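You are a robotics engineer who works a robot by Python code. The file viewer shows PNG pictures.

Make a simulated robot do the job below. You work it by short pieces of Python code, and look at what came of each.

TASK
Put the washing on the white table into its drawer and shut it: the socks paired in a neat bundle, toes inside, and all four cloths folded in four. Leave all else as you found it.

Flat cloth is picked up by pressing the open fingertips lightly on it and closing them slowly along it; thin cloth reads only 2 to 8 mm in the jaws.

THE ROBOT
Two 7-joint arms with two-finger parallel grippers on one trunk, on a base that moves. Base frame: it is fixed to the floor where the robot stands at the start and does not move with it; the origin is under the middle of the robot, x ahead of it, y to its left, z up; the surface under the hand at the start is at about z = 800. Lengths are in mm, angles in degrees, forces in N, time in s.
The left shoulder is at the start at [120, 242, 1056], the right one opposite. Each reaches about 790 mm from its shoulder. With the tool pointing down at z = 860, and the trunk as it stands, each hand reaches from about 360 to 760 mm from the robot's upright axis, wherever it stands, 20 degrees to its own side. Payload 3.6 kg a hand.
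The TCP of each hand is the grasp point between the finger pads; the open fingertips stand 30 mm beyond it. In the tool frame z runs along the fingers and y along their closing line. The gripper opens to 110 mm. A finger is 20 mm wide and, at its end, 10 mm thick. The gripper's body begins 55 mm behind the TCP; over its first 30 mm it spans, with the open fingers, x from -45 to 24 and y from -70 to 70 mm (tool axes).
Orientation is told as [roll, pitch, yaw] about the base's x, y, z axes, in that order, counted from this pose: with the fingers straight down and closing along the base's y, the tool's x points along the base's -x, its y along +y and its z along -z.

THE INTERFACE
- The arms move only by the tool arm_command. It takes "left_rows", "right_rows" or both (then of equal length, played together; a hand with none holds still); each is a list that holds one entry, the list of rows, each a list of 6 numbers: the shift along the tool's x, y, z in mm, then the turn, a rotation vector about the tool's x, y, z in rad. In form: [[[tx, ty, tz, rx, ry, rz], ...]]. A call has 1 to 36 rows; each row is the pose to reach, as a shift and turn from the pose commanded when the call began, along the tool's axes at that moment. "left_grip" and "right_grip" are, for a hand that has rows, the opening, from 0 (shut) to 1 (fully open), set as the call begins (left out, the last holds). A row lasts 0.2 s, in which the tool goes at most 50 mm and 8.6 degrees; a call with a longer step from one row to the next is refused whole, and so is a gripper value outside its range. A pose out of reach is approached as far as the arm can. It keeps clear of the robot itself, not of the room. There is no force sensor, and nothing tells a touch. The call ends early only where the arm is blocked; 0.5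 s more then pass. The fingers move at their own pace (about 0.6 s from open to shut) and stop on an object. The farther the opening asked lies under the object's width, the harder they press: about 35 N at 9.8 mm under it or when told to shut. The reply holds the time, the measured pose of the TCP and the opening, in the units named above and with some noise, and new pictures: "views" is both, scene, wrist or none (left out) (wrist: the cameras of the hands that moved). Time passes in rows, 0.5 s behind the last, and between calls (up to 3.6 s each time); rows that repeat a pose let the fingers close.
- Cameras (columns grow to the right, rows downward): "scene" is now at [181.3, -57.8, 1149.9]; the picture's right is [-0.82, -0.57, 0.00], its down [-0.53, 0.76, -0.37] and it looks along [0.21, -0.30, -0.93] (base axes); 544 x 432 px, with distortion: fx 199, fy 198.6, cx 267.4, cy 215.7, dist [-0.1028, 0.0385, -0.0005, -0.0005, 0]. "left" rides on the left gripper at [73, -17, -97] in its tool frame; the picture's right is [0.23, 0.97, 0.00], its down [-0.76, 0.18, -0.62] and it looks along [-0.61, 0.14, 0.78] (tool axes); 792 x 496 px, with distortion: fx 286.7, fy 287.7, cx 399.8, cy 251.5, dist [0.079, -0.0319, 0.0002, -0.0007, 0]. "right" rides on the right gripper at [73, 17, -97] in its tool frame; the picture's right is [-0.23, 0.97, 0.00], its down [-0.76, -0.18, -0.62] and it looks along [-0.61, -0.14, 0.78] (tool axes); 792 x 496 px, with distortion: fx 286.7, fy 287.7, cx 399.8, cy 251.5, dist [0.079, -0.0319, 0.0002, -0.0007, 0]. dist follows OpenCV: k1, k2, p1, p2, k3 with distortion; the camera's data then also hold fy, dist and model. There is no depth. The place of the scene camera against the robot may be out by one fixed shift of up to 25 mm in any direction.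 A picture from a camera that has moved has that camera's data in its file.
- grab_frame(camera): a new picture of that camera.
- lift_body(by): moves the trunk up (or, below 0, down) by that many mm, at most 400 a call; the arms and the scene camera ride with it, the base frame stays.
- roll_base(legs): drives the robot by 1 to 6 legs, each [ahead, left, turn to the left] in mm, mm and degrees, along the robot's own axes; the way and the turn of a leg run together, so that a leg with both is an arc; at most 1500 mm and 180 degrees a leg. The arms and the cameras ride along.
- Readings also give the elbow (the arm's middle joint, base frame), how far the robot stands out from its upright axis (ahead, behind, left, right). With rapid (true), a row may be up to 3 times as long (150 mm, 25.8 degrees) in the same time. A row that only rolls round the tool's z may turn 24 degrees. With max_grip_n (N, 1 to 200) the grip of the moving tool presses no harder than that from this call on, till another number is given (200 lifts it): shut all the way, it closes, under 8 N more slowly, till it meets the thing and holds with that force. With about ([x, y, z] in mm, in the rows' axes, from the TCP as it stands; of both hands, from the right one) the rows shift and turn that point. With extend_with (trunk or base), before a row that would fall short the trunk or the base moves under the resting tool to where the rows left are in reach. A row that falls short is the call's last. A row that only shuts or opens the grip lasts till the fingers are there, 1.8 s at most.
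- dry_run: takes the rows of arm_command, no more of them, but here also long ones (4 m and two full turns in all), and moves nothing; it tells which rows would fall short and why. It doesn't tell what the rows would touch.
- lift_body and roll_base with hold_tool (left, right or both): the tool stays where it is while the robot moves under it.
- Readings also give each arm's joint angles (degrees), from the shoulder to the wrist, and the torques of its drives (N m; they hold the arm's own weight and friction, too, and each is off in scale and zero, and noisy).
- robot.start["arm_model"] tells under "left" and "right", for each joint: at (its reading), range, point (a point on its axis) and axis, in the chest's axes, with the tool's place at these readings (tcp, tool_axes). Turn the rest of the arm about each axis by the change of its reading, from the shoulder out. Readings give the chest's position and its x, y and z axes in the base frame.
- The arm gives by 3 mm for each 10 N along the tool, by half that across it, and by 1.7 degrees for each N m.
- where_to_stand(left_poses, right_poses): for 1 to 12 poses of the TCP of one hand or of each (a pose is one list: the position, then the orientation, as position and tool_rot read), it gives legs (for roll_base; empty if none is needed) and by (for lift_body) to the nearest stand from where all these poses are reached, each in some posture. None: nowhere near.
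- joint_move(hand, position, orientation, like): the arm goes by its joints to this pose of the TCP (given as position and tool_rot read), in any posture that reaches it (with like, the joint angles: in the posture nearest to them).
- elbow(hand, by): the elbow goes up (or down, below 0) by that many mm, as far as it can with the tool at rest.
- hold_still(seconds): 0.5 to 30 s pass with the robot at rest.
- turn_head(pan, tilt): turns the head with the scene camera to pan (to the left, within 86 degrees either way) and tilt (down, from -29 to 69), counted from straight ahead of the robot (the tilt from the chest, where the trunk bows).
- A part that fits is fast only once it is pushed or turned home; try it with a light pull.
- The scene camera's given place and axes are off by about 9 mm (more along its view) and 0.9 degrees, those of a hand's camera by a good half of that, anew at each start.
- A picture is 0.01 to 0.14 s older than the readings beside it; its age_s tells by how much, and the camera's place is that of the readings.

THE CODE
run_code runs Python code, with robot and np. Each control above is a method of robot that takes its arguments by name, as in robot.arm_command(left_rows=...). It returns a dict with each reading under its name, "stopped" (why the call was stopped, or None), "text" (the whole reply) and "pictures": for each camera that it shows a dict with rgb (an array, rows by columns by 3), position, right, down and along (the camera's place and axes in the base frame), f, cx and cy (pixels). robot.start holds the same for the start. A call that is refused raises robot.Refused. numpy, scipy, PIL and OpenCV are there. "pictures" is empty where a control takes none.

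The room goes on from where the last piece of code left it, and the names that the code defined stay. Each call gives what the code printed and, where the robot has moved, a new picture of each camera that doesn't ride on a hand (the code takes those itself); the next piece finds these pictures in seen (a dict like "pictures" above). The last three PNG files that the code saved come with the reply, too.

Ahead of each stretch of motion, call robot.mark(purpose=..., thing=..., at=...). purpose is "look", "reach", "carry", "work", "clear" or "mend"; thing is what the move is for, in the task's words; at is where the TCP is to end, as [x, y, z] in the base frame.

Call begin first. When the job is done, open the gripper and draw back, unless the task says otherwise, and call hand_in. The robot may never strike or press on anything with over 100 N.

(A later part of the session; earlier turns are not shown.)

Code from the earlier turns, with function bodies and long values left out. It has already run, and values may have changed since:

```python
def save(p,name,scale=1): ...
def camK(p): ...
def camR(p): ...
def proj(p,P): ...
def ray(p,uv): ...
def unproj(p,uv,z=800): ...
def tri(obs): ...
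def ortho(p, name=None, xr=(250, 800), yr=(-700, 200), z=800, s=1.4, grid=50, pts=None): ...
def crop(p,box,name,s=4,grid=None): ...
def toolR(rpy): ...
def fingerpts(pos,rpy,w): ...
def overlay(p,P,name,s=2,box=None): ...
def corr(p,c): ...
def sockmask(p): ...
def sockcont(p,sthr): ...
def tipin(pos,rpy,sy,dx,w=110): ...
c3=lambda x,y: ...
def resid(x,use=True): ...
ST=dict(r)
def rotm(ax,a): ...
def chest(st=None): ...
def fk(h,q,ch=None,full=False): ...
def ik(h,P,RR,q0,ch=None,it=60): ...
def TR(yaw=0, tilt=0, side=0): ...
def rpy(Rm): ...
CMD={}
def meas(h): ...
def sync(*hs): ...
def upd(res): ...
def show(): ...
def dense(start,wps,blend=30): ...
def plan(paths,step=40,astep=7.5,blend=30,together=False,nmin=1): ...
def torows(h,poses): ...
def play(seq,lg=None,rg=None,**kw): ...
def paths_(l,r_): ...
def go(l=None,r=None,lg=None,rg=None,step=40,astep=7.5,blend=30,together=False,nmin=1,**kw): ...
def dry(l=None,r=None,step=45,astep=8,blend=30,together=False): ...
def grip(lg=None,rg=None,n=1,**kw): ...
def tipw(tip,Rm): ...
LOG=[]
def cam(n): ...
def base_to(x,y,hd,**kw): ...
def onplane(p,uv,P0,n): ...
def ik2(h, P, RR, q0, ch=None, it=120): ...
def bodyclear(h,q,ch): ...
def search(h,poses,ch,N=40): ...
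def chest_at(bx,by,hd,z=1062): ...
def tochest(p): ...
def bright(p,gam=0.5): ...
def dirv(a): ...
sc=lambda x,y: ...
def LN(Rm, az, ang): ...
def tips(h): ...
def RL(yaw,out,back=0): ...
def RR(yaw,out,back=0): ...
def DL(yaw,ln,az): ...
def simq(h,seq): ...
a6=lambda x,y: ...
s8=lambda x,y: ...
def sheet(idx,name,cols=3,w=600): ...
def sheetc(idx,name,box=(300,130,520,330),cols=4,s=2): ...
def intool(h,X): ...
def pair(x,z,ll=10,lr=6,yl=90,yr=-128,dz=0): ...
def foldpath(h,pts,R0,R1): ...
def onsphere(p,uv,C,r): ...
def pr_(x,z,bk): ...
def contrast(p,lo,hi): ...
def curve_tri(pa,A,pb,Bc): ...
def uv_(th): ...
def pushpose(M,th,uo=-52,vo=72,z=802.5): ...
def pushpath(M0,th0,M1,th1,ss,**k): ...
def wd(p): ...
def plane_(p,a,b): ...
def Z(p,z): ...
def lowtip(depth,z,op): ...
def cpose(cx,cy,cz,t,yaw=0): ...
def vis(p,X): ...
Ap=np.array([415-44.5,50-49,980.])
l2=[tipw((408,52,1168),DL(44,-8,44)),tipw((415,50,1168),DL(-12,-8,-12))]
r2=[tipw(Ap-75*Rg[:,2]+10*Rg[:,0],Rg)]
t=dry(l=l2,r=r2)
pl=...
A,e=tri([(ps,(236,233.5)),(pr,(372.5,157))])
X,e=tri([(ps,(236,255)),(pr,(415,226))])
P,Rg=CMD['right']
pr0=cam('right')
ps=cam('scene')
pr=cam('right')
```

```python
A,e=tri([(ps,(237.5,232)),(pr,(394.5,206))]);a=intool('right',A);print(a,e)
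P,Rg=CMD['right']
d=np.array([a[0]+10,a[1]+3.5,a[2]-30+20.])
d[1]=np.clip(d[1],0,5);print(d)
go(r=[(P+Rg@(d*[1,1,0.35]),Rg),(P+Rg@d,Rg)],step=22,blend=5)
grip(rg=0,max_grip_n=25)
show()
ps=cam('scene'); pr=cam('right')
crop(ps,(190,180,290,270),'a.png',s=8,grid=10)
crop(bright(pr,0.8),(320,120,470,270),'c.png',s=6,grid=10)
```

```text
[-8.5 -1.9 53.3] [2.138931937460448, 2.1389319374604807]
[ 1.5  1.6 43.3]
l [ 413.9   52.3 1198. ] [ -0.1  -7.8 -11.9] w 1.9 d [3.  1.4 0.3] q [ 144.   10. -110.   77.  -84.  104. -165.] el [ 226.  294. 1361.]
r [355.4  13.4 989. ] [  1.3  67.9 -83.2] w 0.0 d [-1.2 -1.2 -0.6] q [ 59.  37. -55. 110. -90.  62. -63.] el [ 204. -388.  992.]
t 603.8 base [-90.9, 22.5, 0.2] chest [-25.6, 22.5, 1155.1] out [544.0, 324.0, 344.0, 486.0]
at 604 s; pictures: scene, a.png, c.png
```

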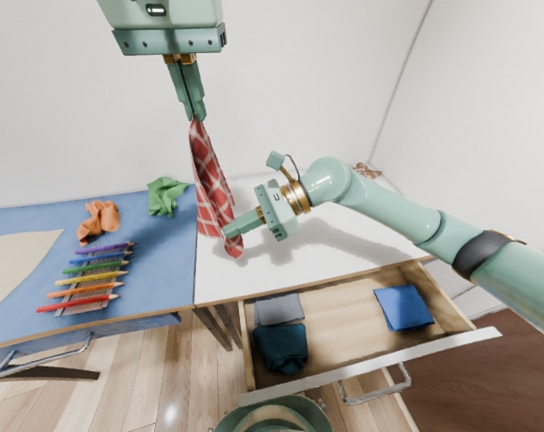

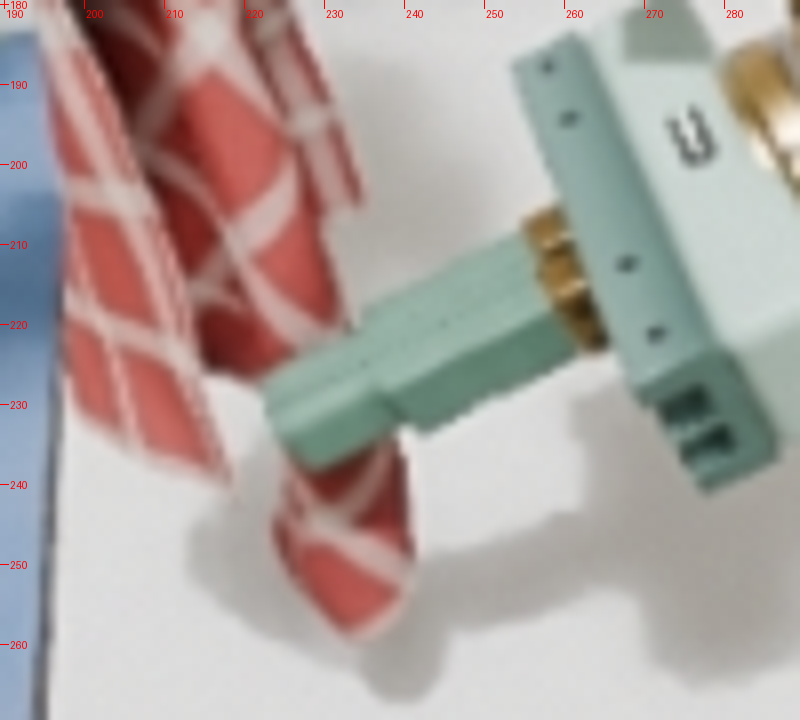

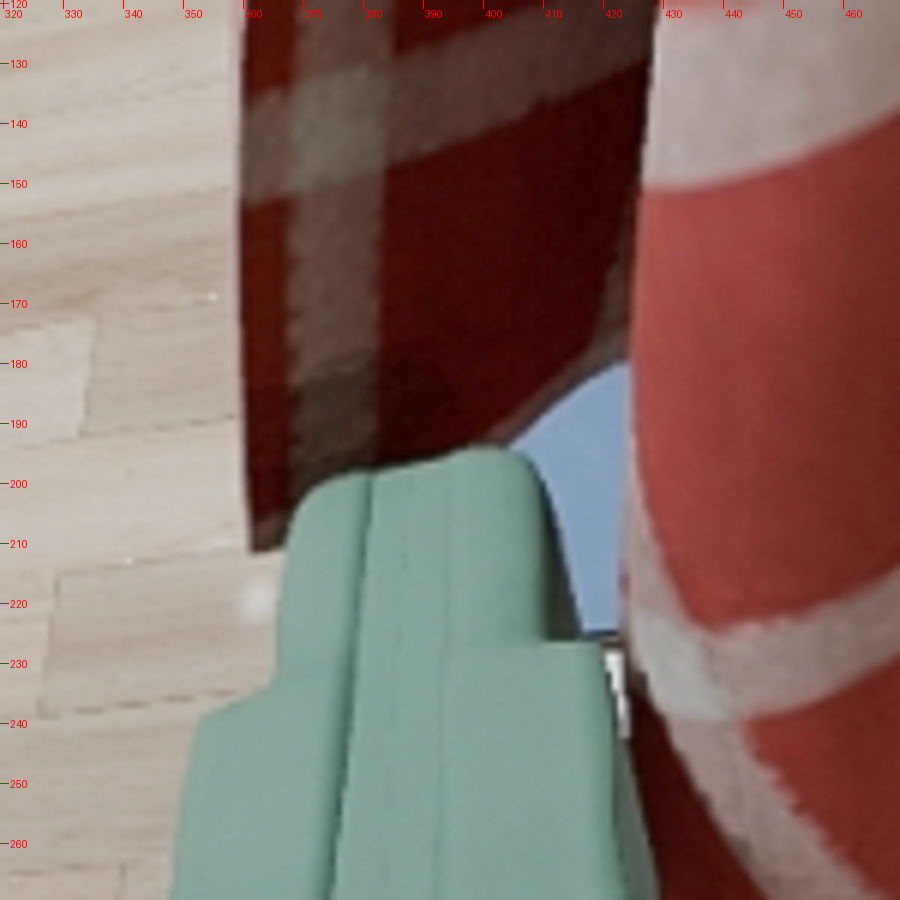

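```python
P,Rm=CMD['right']
Rg=DL(-110,68,-110)
A0=np.array([350.5,19,976.])
pth=[(P-35*Rm[:,2]-5*Rm[:,1],Rm),tipw(A0-28*Rg[:,2]+9*Rg[:,0],Rg)]
t=dry(r=pth+[tipw(A0+20*Rg[:,2]+9*Rg[:,0],Rg)])
if 'every row' in t:
    robot.mark(purpose='mend',thing='red checked cloth',at=[float(v) for v in tipw(A0+20*Rg[:,2],Rg)[0]])
    go(r=pth,step=20,astep=6,blend=10,max_grip_n=25)
    grip(rg=22,max_grip_n=25)
    upd(robot.hold_still(seconds=2.0))
    pr0=cam('right')
    upd(robot.hold_still(seconds=0.5))
    ps=cam('scene'); pr=cam('right')
    crop(ps,(190,180,290,270),'a.png',s=8,grid=10)
    sheetc([pr0,pr],'b.png',box=(300,90,500,260),cols=2,s=4)
    crop(bright(pr,0.8),(320,120,450,260),'c.png',s=6,grid=10)
```

```text
6 rows: every row is in reach
at 612 s; pictures: scene, a.png, b.png, c.png
```

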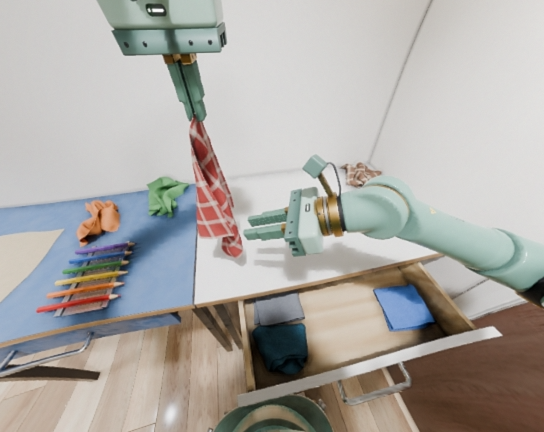

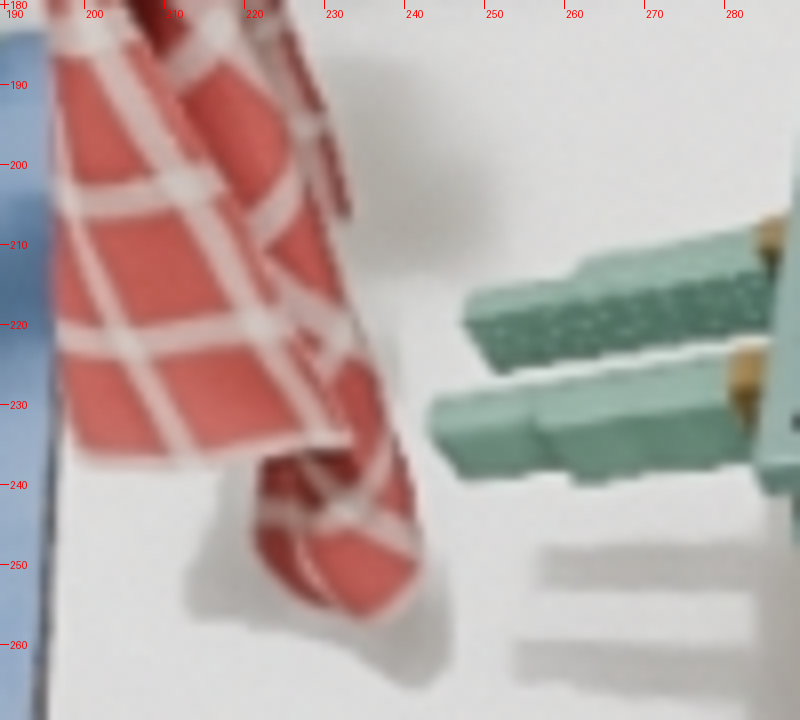

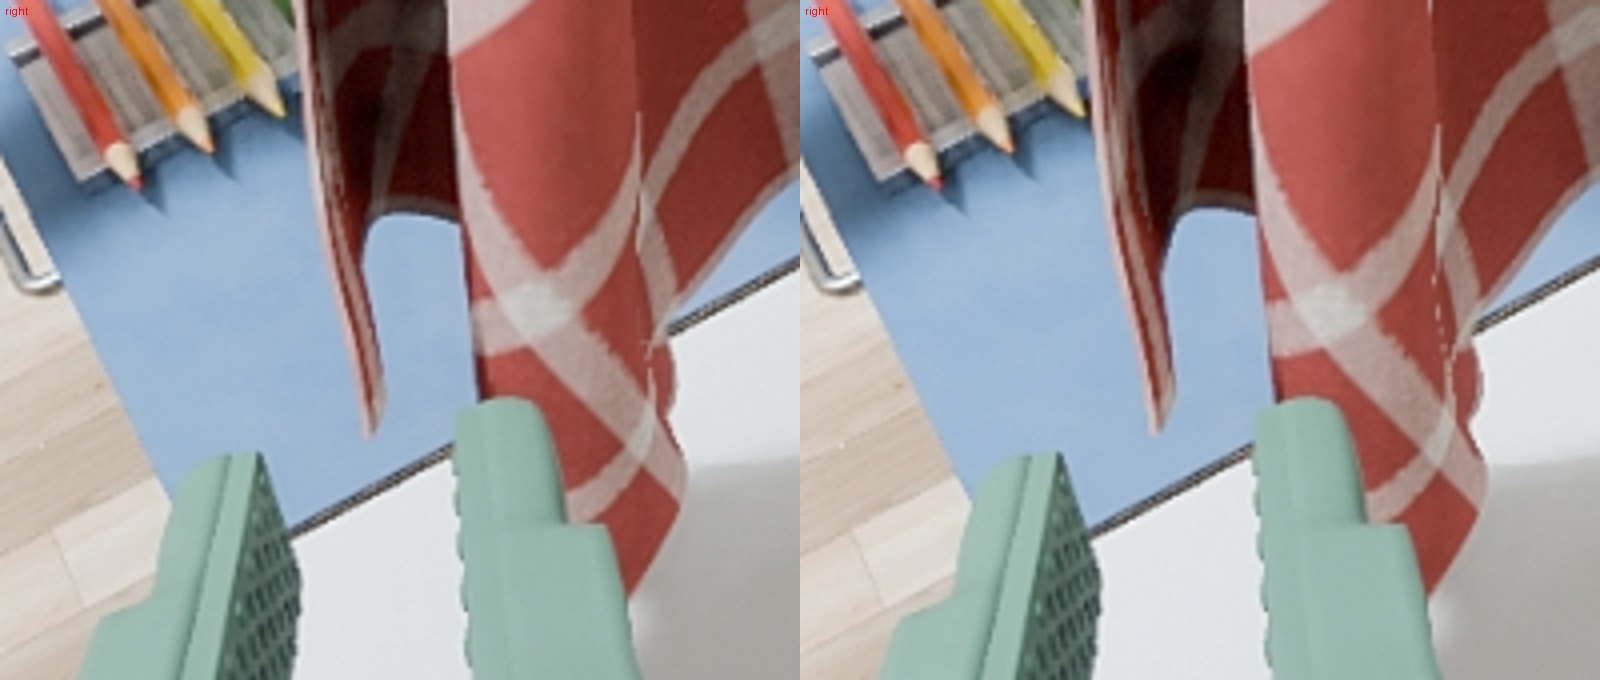

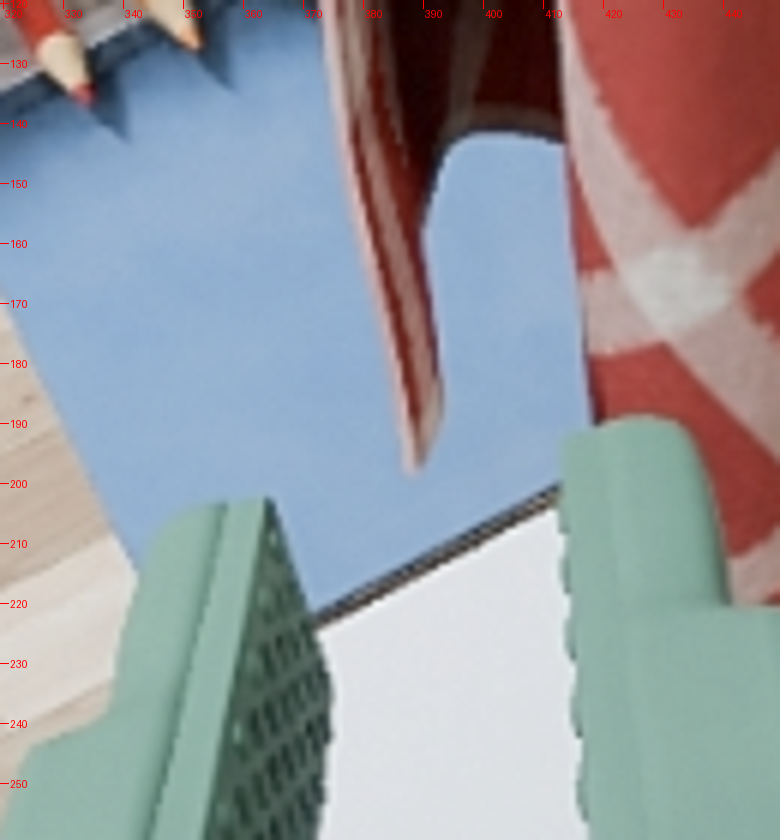

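```python
RS=[p for p in LOG if p['name']=='right']
print([p['t'] for p in RS[-8:]])
pq=RS[-4]  # pre-grasp picture of the first try
A,e=tri([(ps,(233.5,235)),(pr,(388,198))]);a=intool('right',A);print('A',a,e)
for nm,o in {'cross':[(pq,(442,186)),(pr,(432,168))],'cross_s':[(ps,(232,222)),(pr,(432,168))],'cross_far':[(RS[-6],(412,145)),(pr,(432,168))]}.items():
    X,e=tri(o);print(nm,intool('right',X),np.round(e,1))
for zz in (50,60,70,80):
    P=np.array(ST['right_position']);Rm=CMD['right'][1]
    print(zz,[intool('right',x).round(1) for x in onplane(pr,np.array([[418,185.],[414,150]]),P+zz*Rm[:,2],Rm[:,2])])
```

```text
[588.1, 597.2, 597.9, 600.2, 600.9, 603.8, 612.0, 612.5]
A [-9.1 -5.5 64.3] [2.0870614912417564, 2.0870614912419176]
cross [ 0.7 24.1 74.7] [0.3 0.3]
cross_s [-0.4 23.  72.8] [2.2 2.2]
cross_far [-0.  24.  76.2] [0.3 0.3]
50 [array([ 4.3, 14.9, 50. ]), array([22.4, 16.3, 50. ])]
60 [array([-0.6, 14.5, 60. ]), array([18.9, 16. , 60. ])]
70 [array([-5.5, 14.1, 70. ]), array([15.3, 15.7, 70. ])]
80 [array([-10.3,  13.8,  80. ]), array([11.8, 15.4, 80. ])]
at 612 s; pictures: none, as the robot has not moved
```

```python
P=np.array(ST['right_position']);Rm=CMD['right'][1]
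f=[intool('right',x) for x in onplane(pr,np.array([[364,202.5],[413,191.5]]),P+30*Rm[:,2],Rm[:,2])];print(f)
bias=(f[0][1]+f[1][1])/2; xb=(f[0][0]+f[1][0])/2-10
aa=intool('right',onplane(pr,np.array([[389,196.]]),P+64*Rm[:,2],Rm[:,2])[0]);print(aa,bias,xb)
d=np.array([aa[0]-xb+10,aa[1]-bias+0.0,64-30+19.]);print(d)
P,Rg=CMD['right']
go(r=[(P+Rg@(d*[1,1,0.3]),Rg)],rg=14,max_grip_n=25)
pr0=cam('right')
crop(bright(pr0,0.8),(320,120,450,260),'b.png',s=6,grid=10)
print(ST['right_grip_width'])
```

```text
[array([ 10.9, -10.5,  30. ]), array([11.4, 12.9, 30. ])]
[-5.6 -3.6 64. ] 1.1777936538386609 1.128787688963893
[ 3.2 -4.8 53. ]
13.7
at 614 s; pictures: scene, b.png
```

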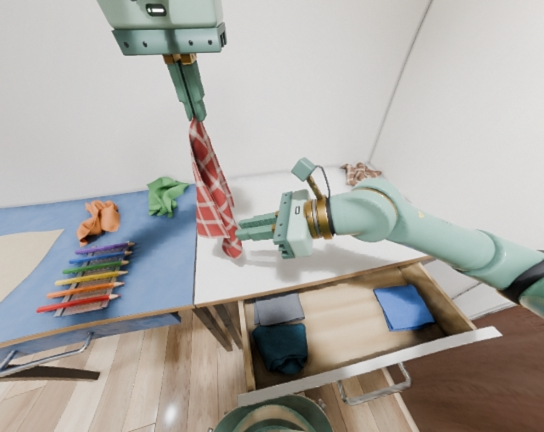

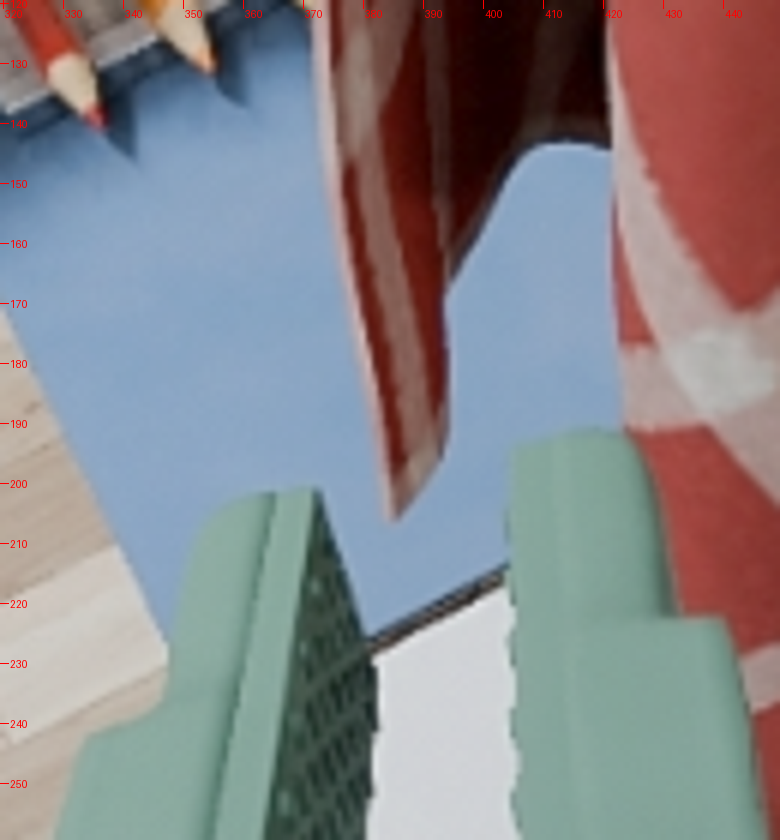

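```python
go(r=[(P+Rg@(d+[0,-0.8,0]),Rg)],step=20)
pr0=cam('right')
grip(rg=0,max_grip_n=25)
show()
ps=cam('scene'); pr=cam('right')
crop(ps,(190,180,290,270),'a.png',s=8,grid=10)
sheetc([pr0,pr],'b.png',box=(300,100,480,270),cols=2,s=4)
```

```text
l [ 413.9   52.3 1198. ] [ -0.1  -7.8 -11.9] w 1.9 d [3.  1.4 0.3] q [ 144.   10. -110.   77.  -84.  104. -165.] el [ 226.  294. 1361.]
r [346.8  19.8 987.6] [   0.3   67.7 -109.6] w 1.6 d [ 1.6 -1.1 -1.6] q [  52.   40.  -55.  128. -135.   50.  -10.] el [ 178. -402.  974.]
t 615.4 base [-90.9, 22.5, 0.2] chest [-25.6, 22.5, 1155.1] out [544.0, 324.0, 344.0, 497.0]
at 615 s; pictures: scene, a.png, b.png
```

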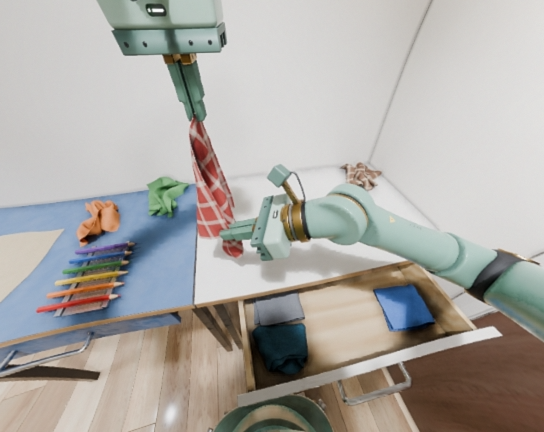

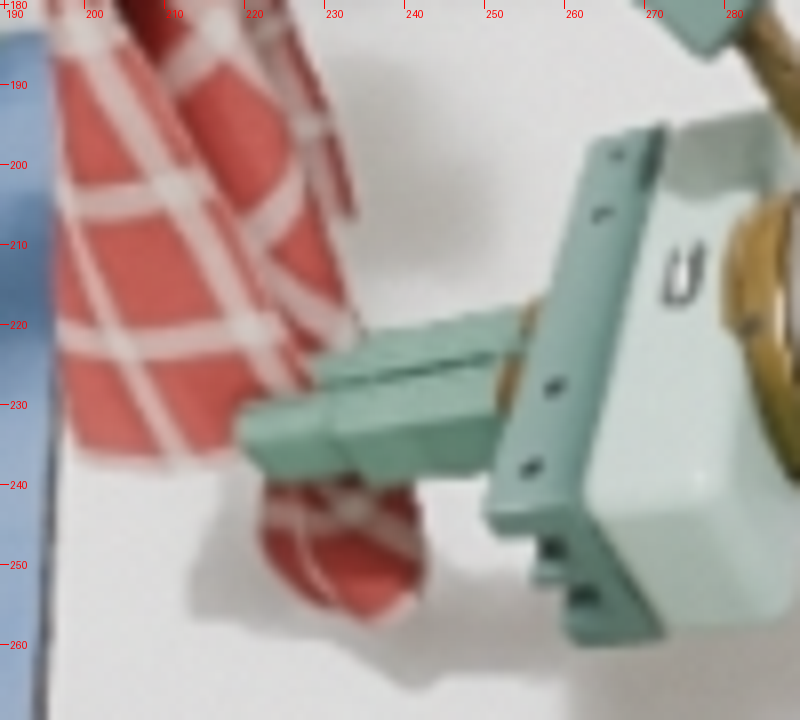

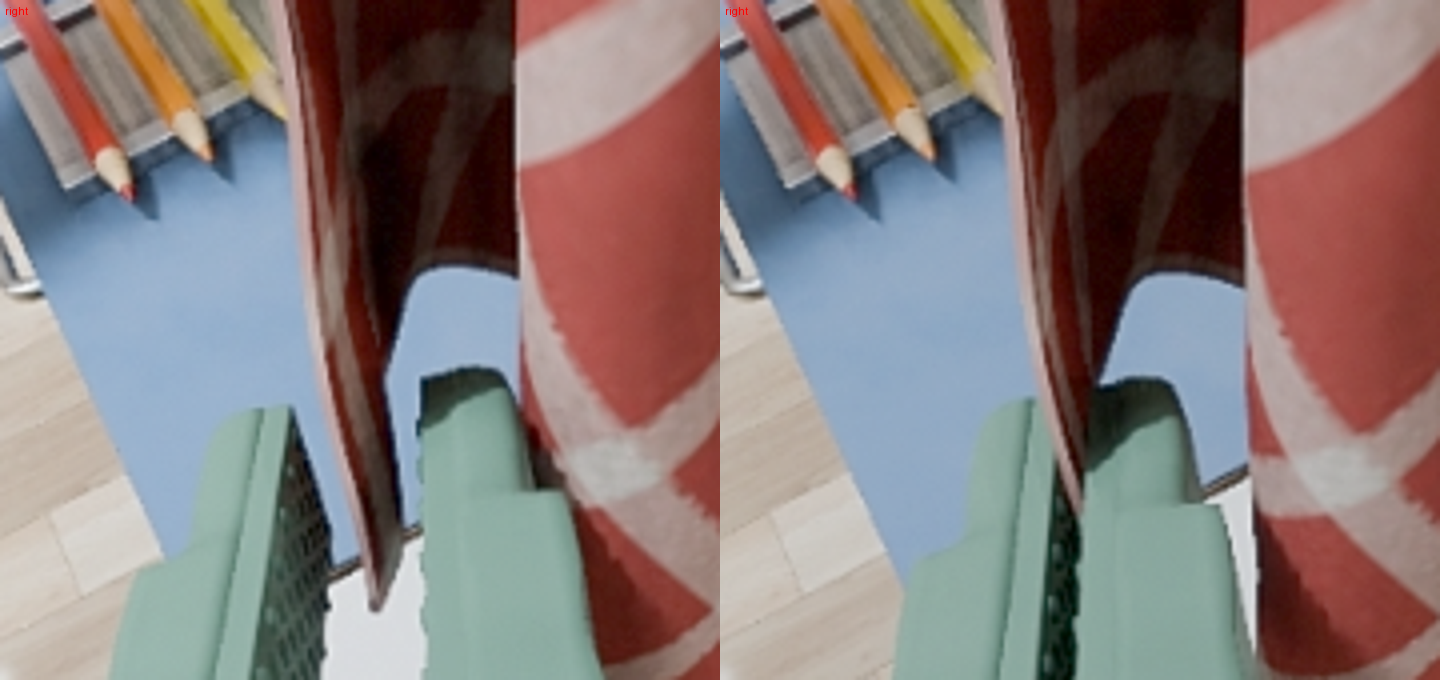

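```python
l2=[tipw((385,68,1145),DL(35,-3,35)),tipw((335,88,1075),RL(90,9))]
r2=[tipw((345,-60,1035),DL(-100,42,-100)),tipw((335,-122,1075),RR(-90,14))]
t=dry(l=l2,r=r2,together=True)
if 'every row' in t:
    robot.mark(purpose='work',thing='red checked cloth',at=[float(v) for v in r2[-1][0]])
    go(l=l2,r=r2,together=True,step=30,astep=7.5,max_grip_n=25)
    show()
    ps=cam('scene'); pl=cam('left'); pr=cam('right')
    crop(ps,(130,130,370,320),'a.png',s=4.4,grid=20); sheet([pl,pr],'b.png',cols=2,w=792)
```

```text
14 rows: every row is in reach
l [ 336.4   94.4 1105.6] [ 0.1  9.2 90.2] w 1.9 d [1.4 1.7 1. ] q [ 142.   27. -113.  108.  -76.   83.  -45.] el [ 218.  383. 1334.]
r [ 334.7 -128.1 1103.9] [  0.3  13.8 -90.2] w 2.0 d [-0.3  1.2 -0.2] q [ 107.   46.  -71.  116. -111.  118.  -55.] el [ 228. -426. 1189.]
t 618.8 base [-90.9, 22.5, 0.2] chest [-25.4, 22.4, 1154.6] out [489.0, 324.0, 428.0, 519.0]
at 619 s; pictures: scene, a.png, b.png
```

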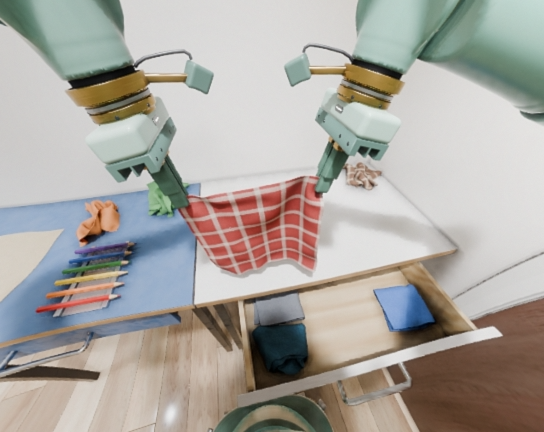

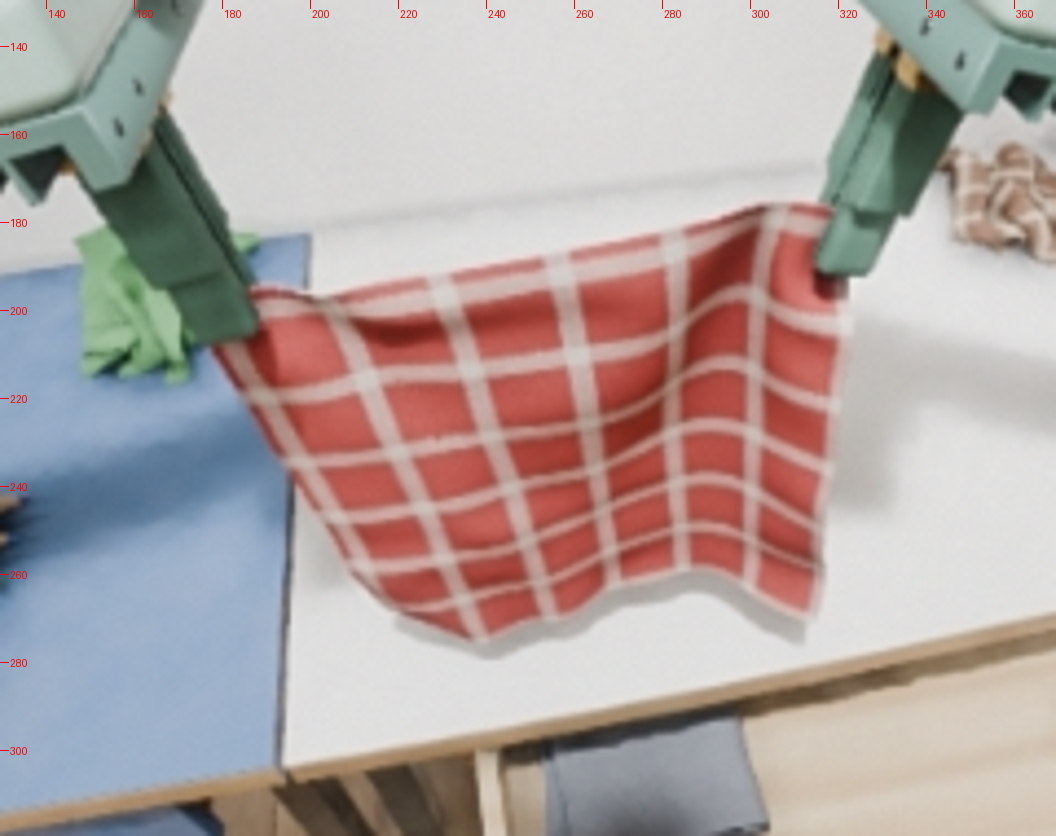

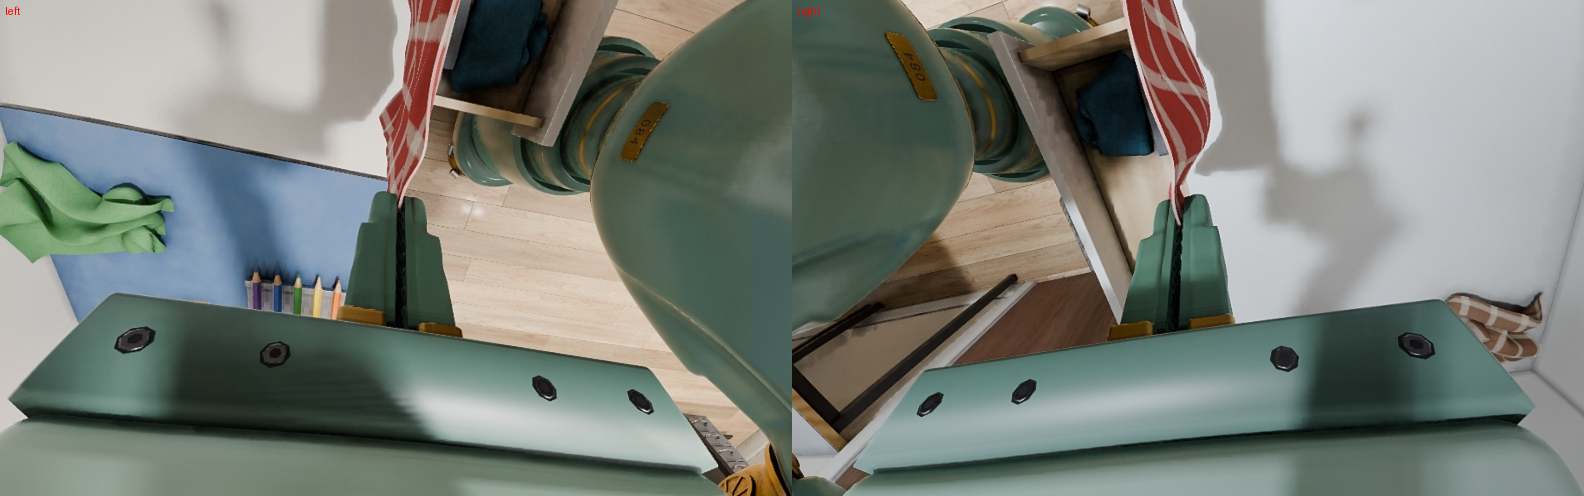

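```python
n=np.array([1,0,0.])
top=[(187,196),(204,199),(229,193.5),(256,188.5),(282,184),(304,178),(318,178)]
X=onplane(ps,np.array(top,float),(335,0,0),n);print(X.round(), np.linalg.norm(np.diff(X,axis=0),axis=1).round(1))
side=[(321,180),(322,203),(319,221),(317.5,236),(316,249),(315.5,259),(314,269)]
X=onplane(ps,np.array(side,float),(335,0,0),n);print(X.round(), np.linalg.norm(np.diff(X,axis=0),axis=1).round(1))
mid=[(256,188.5),(260,210),(263,225),(265,236),(267,246),(268,255),(269,262)]
X=onplane(ps,np.array(mid,float),(335,0,0),n);print(X.round(), np.linalg.norm(np.diff(X,axis=0),axis=1).round(1))
# pitch from the flat corner seen earlier
pq=[p for p in LOG if p['name']=='right' and abs(p['t']-559.6)<0.2][0]
X=unproj(pq,np.array([[322,67],[350,99],[353,29],[316,75]],float),802);print(X.round(),np.linalg.norm(X[1]-X[0]),np.linalg.norm(X[2]-X[0]))
crop(pl,(350,150,460,260),'a.png',s=6,grid=10);crop(pr,(340,150,450,260),'b.png',s=6,grid=10)
```

```text
[[ 335.   78. 1087.]
 [ 335.   56. 1078.]
 [ 335.   18. 1082.]
 [ 335.  -22. 1086.]
 [ 335.  -62. 1089.]
 [ 335.  -95. 1095.]
 [ 335. -118. 1093.]] [24.3 38.2 40.7 39.6 34.3 22.8]
[[ 335. -124. 1088.]
 [ 335. -135. 1039.]
 [ 335. -137.  993.]
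 [ 335. -143.  947.]
 [ 335. -148.  900.]
 [ 335. -154.  857.]
 [ 335. -158.  809.]] [50.4 45.9 46.3 47.4 43.2 48.9]
[[ 335.  -22. 1086.]
 [ 335.  -27. 1041.]
 [ 335.  -31. 1003.]
 [ 335.  -34.  971.]
 [ 335.  -37.  939.]
 [ 335.  -39.  906.]
 [ 335.  -41.  877.]] [45.1 37.8 31.8 33.  33.  28.8]
[[ 764. -231.  802.]
 [ 732. -250.  802.]
 [ 786. -265.  802.]
 [ 758. -225.  802.]] 36.81998249404432 40.15849547083591
at 619 s; pictures: a.png, b.png
```

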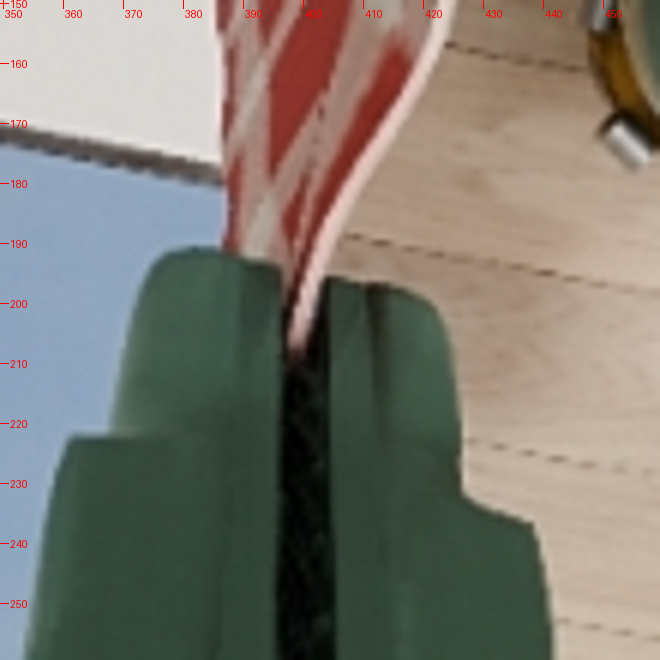

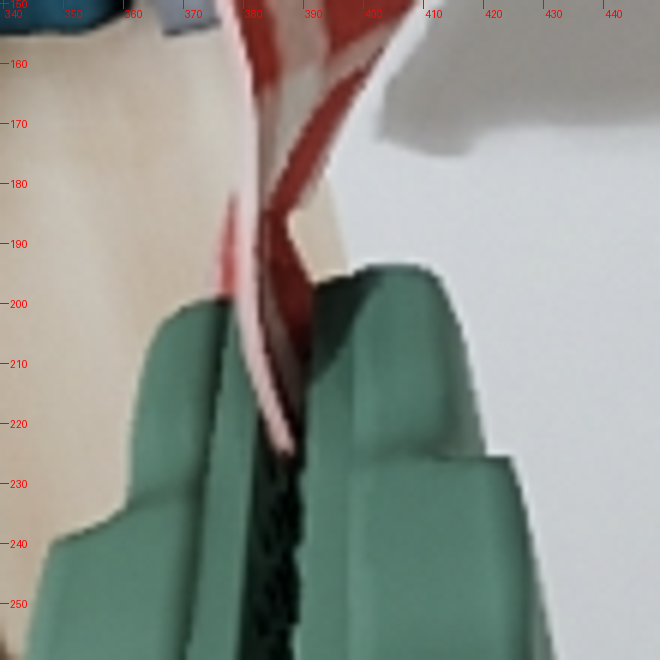

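```python
l2=[tipw((335,96,1056),RL(90,9))]
r2=[tipw((335,-133,1048),RR(-90,16))]
go(l=l2,r=r2,step=16,max_grip_n=25)
show()
ps=cam('scene'); pl=cam('left'); pr=cam('right')
crop(ps,(130,150,370,330),'a.png',s=4.4,grid=20); sheet([pl,pr],'b.png',cols=2,w=792)
```

```text
l [ 337.2   99.3 1085.1] [ 0.2  9.5 90.1] w 1.9 d [ 2.2 -1.4 -0.5] q [ 140.   28. -114.  111.  -78.   80.  -43.] el [ 219.  391. 1324.]
r [ 333.7 -139.7 1074.9] [  0.3  15.9 -90. ] w 2.0 d [-1.3  1.6 -1.9] q [ 102.   50.  -70.  119. -111.  113.  -55.] el [ 213. -440. 1167.]
t 621.8 base [-90.9, 22.5, 0.2] chest [-25.5, 22.5, 1154.6] out [488.0, 324.0, 436.0, 534.0]
at 622 s; pictures: scene, a.png, b.png
```

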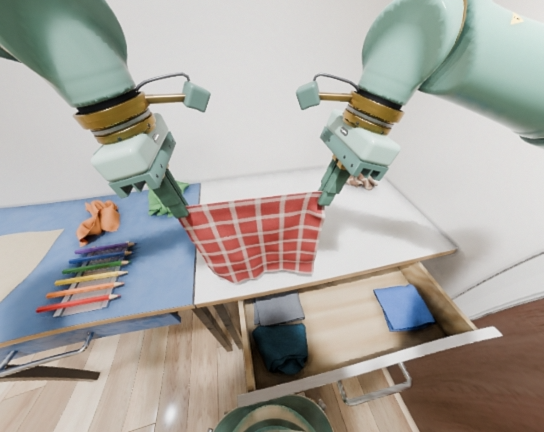

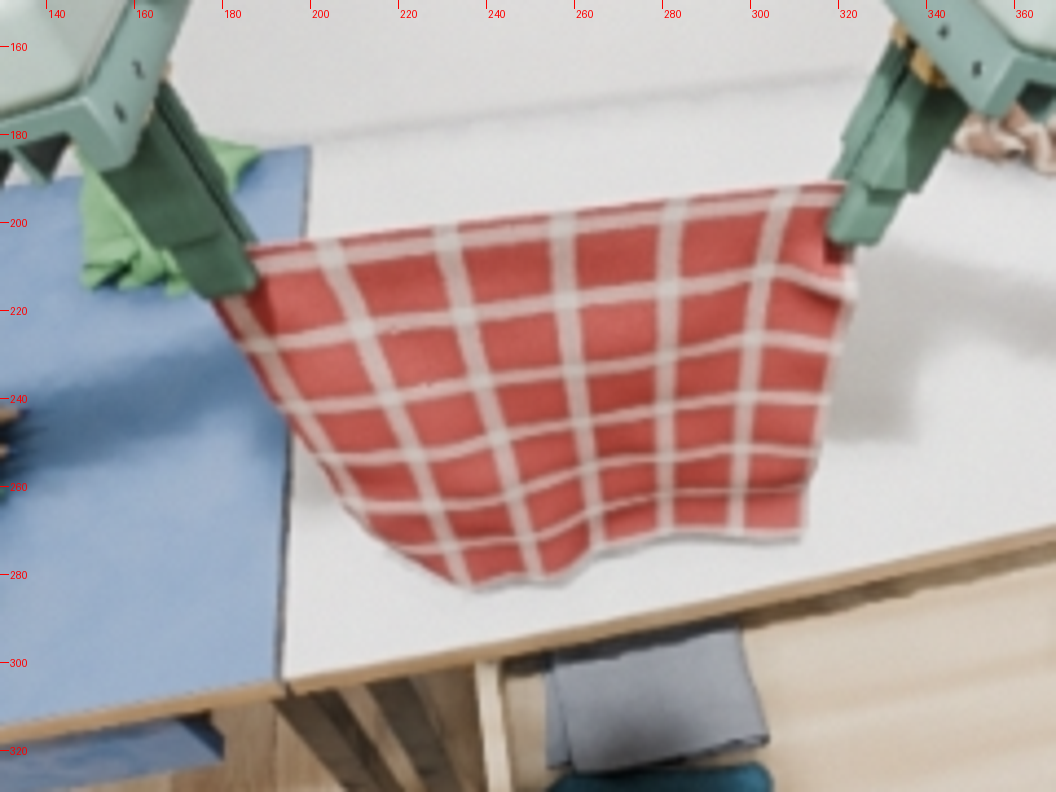

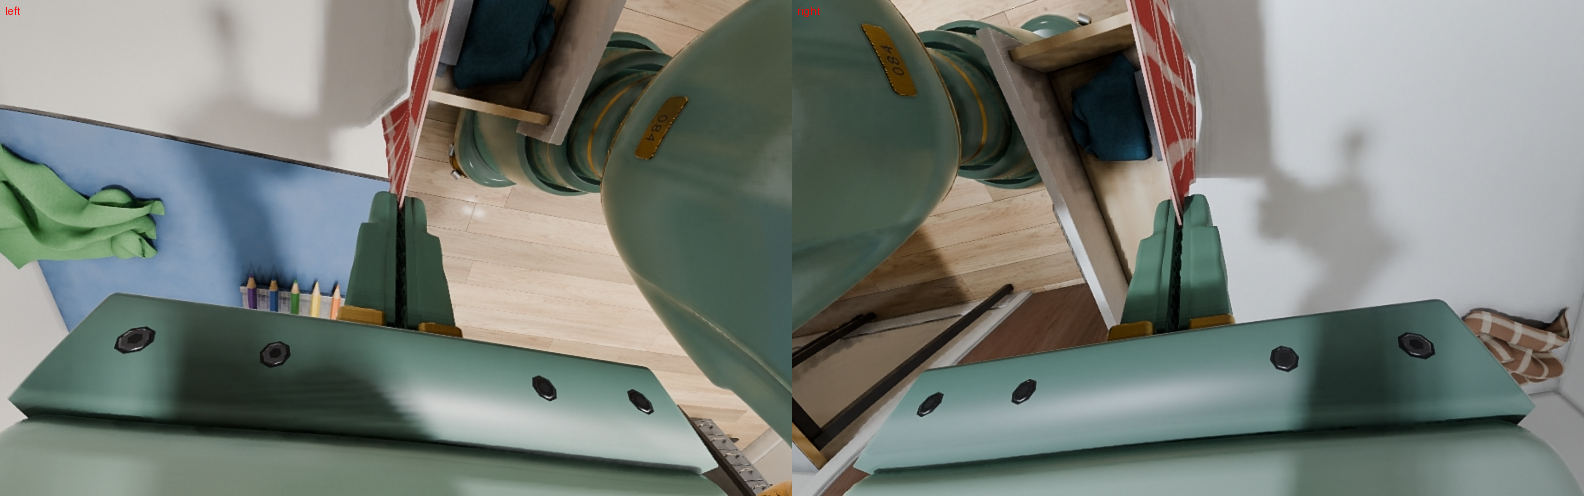

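```python
pts=[(342,1038),(362,1016),(435,992),(498,945),(542,897)]
backs=[0,0,1,3,5]
l2=[tipw((x,95,z+6),RL(90,9,b)) for (x,z),b in zip(pts,backs)]
r2=[tipw((x+3,-131.5,z-2),RR(-90,16,b)) for (x,z),b in zip(pts,backs)]
t=dry(l=l2,r=r2,together=True)
if 'every row' in t:
    robot.mark(purpose='work',thing='red checked cloth',at=[float(v) for v in r2[-1][0]])
    go(l=l2,r=r2,together=True,step=26,blend=20,max_grip_n=25)
    show()
    ps=cam('scene'); pl=cam('left'); pr=cam('right')
    ortho(ps,'a.png',xr=(280,600),yr=(-220,170),z=801,s=2.6,grid=25); sheet([pl,pr],'b.png',cols=2,w=792)
```

```text
7 rows: every row is in reach
l [539.2  99.3 932.8] [-4.3  9.6 89.2] w 1.9 d [-0.2 -0.4  0.3] q [ 111.   10. -119.   59.  -82.   74.  -71.] el [ 303.  301. 1196.]
r [ 544.3 -138.7  922.9] [  5.5  16.  -88.4] w 2.0 d [ 1.8  1.1 -0.8] q [  90.   29.  -80.   66. -117.   92.  -82.] el [ 279. -344. 1105.]
t 626.4 base [-90.9, 22.5, 0.2] chest [-25.2, 22.6, 1154.6] out [684.0, 324.0, 352.0, 438.0]
at 626 s; pictures: scene, a.png, b.png
```

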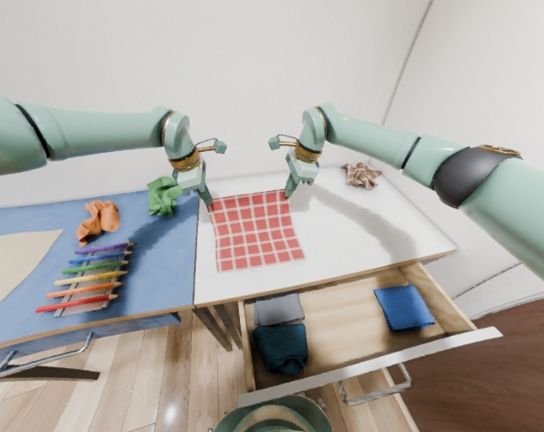

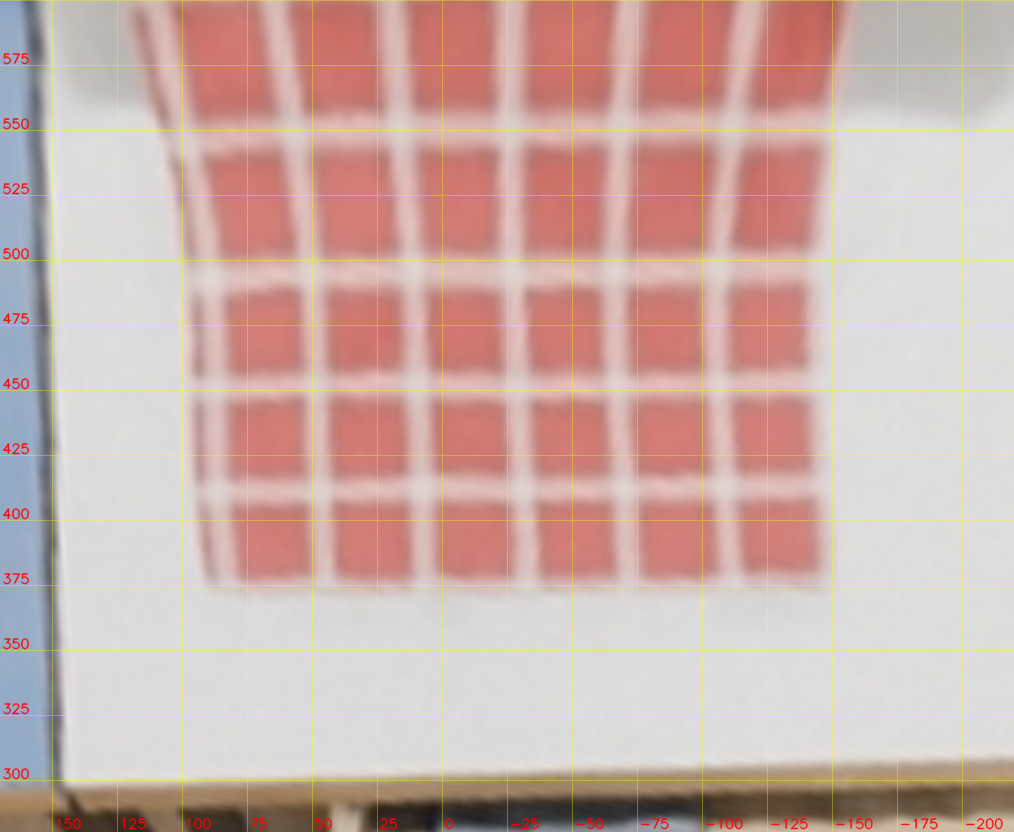

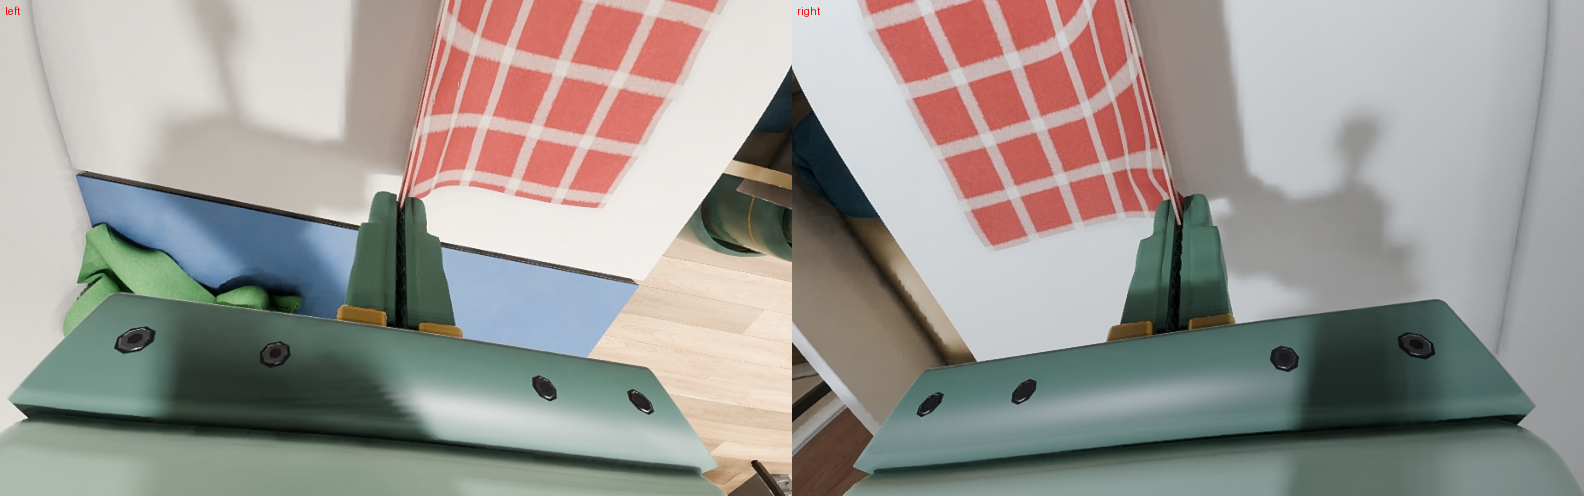

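```python
D=unproj(pl,np.array([[603,208.]]),801)[0];C=unproj(pr,np.array([[197,252.]]),801)[0];print(D,C)
RLf=DL(72,33,162);RRf=DL(-72,33,-157)
tl=np.array([D[0]+11+12,D[1]-7.5,818.]);tr=np.array([C[0]+19+11,C[1]+6,818.]);print(tl,tr,tl[1]-tr[1])
l2=foldpath('left',[(tl[0]+100,94,901),(tl[0]+51,92,886),(tl[0]+18,tl[1]+2,853),tl],CMD['left'][1],RLf)
r2=foldpath('right',[(tr[0]+100,-132.5,895),(tr[0]+51,-134.5,882),(tr[0]+18,tr[1]+2,851),tr],CMD['right'][1],RRf)
t=dry(l=l2,r=r2,together=True)
if 'every row' in t and tl[1]-tr[1]<228.5:
    robot.mark(purpose='work',thing='red checked cloth',at=[float(v) for v in r2[-1][0]])
    go(l=l2,r=r2,together=True,step=22,astep=6,blend=15,max_grip_n=25)
    show()
    ps=cam('scene'); pl=cam('left'); pr=cam('right')
    ortho(ps,'a.png',xr=(280,600),yr=(-220,170),z=803,s=2.6,grid=25); sheet([pl,pr],'b.png',cols=2,w=792)
```

```text
[375.7  87.7 801. ] [ 378.2 -148.7  801. ]
[398.7  80.2 818. ] [ 408.2 -142.7  818. ] 222.932158219504
6 rows: every row is in reach
l [385.5  85.4 843.5] [-32.8   0.5  72.2] w 1.9 d [2.3 0.2 0.3] q [ 112.   17. -133.  118. -158.   61.    2.] el [ 294.  340. 1191.]
r [ 393.9 -148.   842.5] [ 33.3   2.5 -71.3] w 2.0 d [ 0.8  1.1 -0.7] q [  73.   53.  -89.  123. -164.   73.  -47.] el [ 182. -449. 1056.]
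t 629.0 base [-90.9, 22.5, 0.2] chest [-25.7, 22.6, 1155.6] out [510.0, 324.0, 383.0, 536.0]
at 629 s; pictures: scene, a.png, b.png
```

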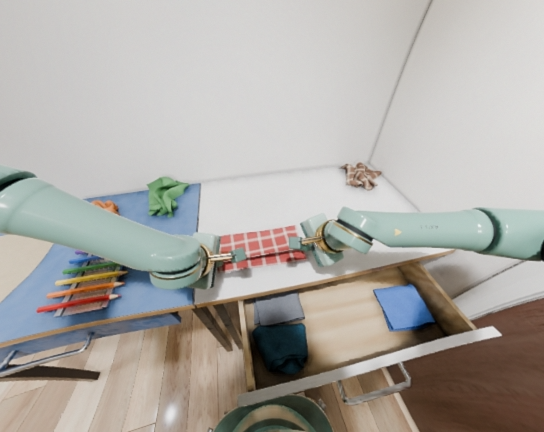

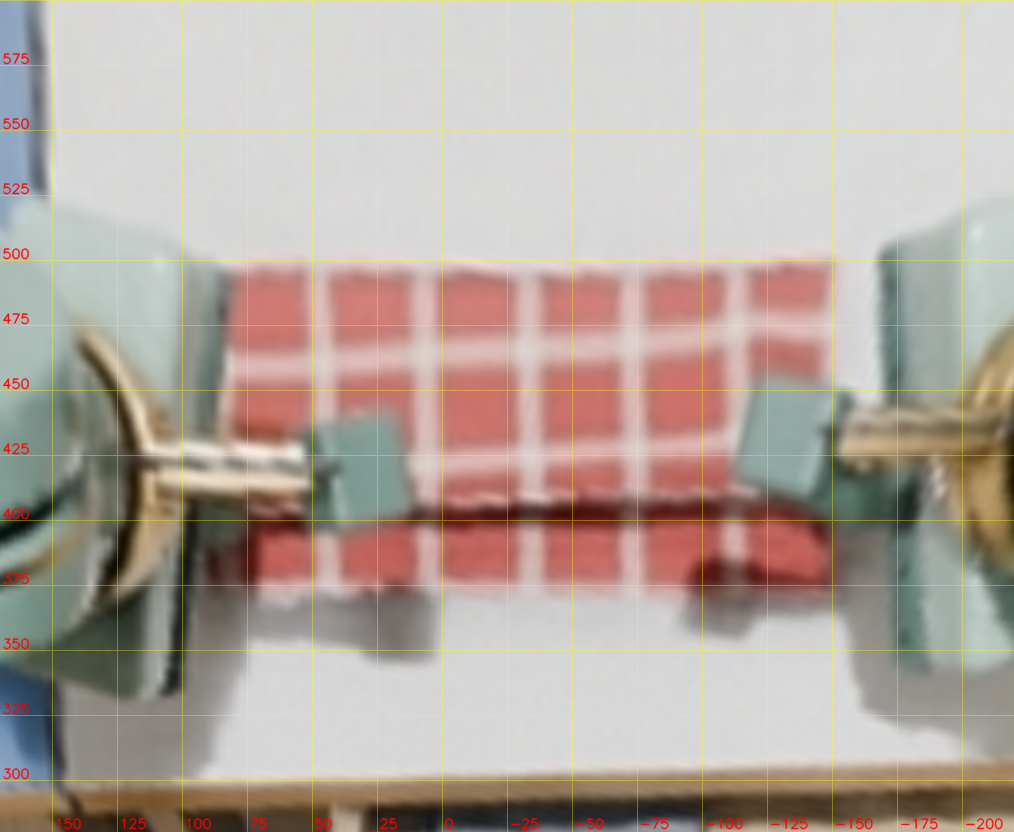

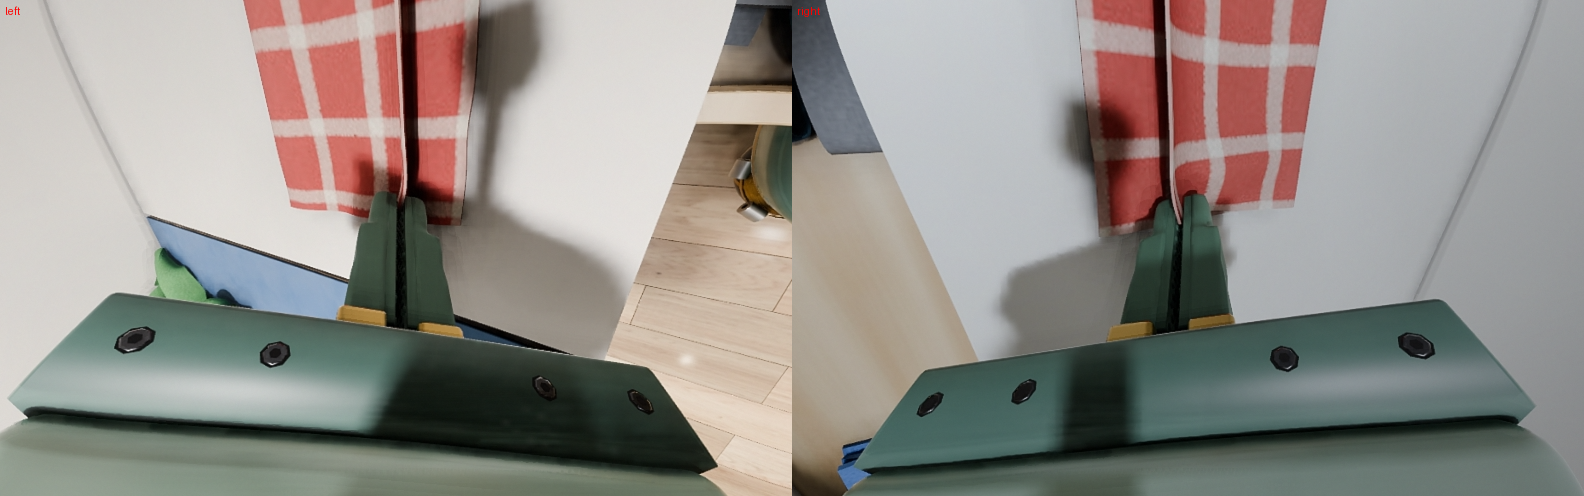

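```python
crop(pl,(270,150,490,250),'a.png',s=5,grid=10);crop(pr,(290,150,520,250),'b.png',s=5,grid=10)
for nm,p,f,c in (('L',pl,(290,207),(461,225)),('R',pr,(502,207),(307,236))):
    F=unproj(p,np.array([f],float),806)[0];Cc=unproj(p,np.array([c],float),801)[0];print(nm,F,Cc,F[0]-Cc[0])
```

```text
L [498.   95.4 806. ] [375.1  85.8 801. ] 122.86118154603861
R [ 504.6 -153.5  806. ] [ 372.7 -150.6  801. ] 131.92993551914884
at 629 s; pictures: a.png, b.png
```

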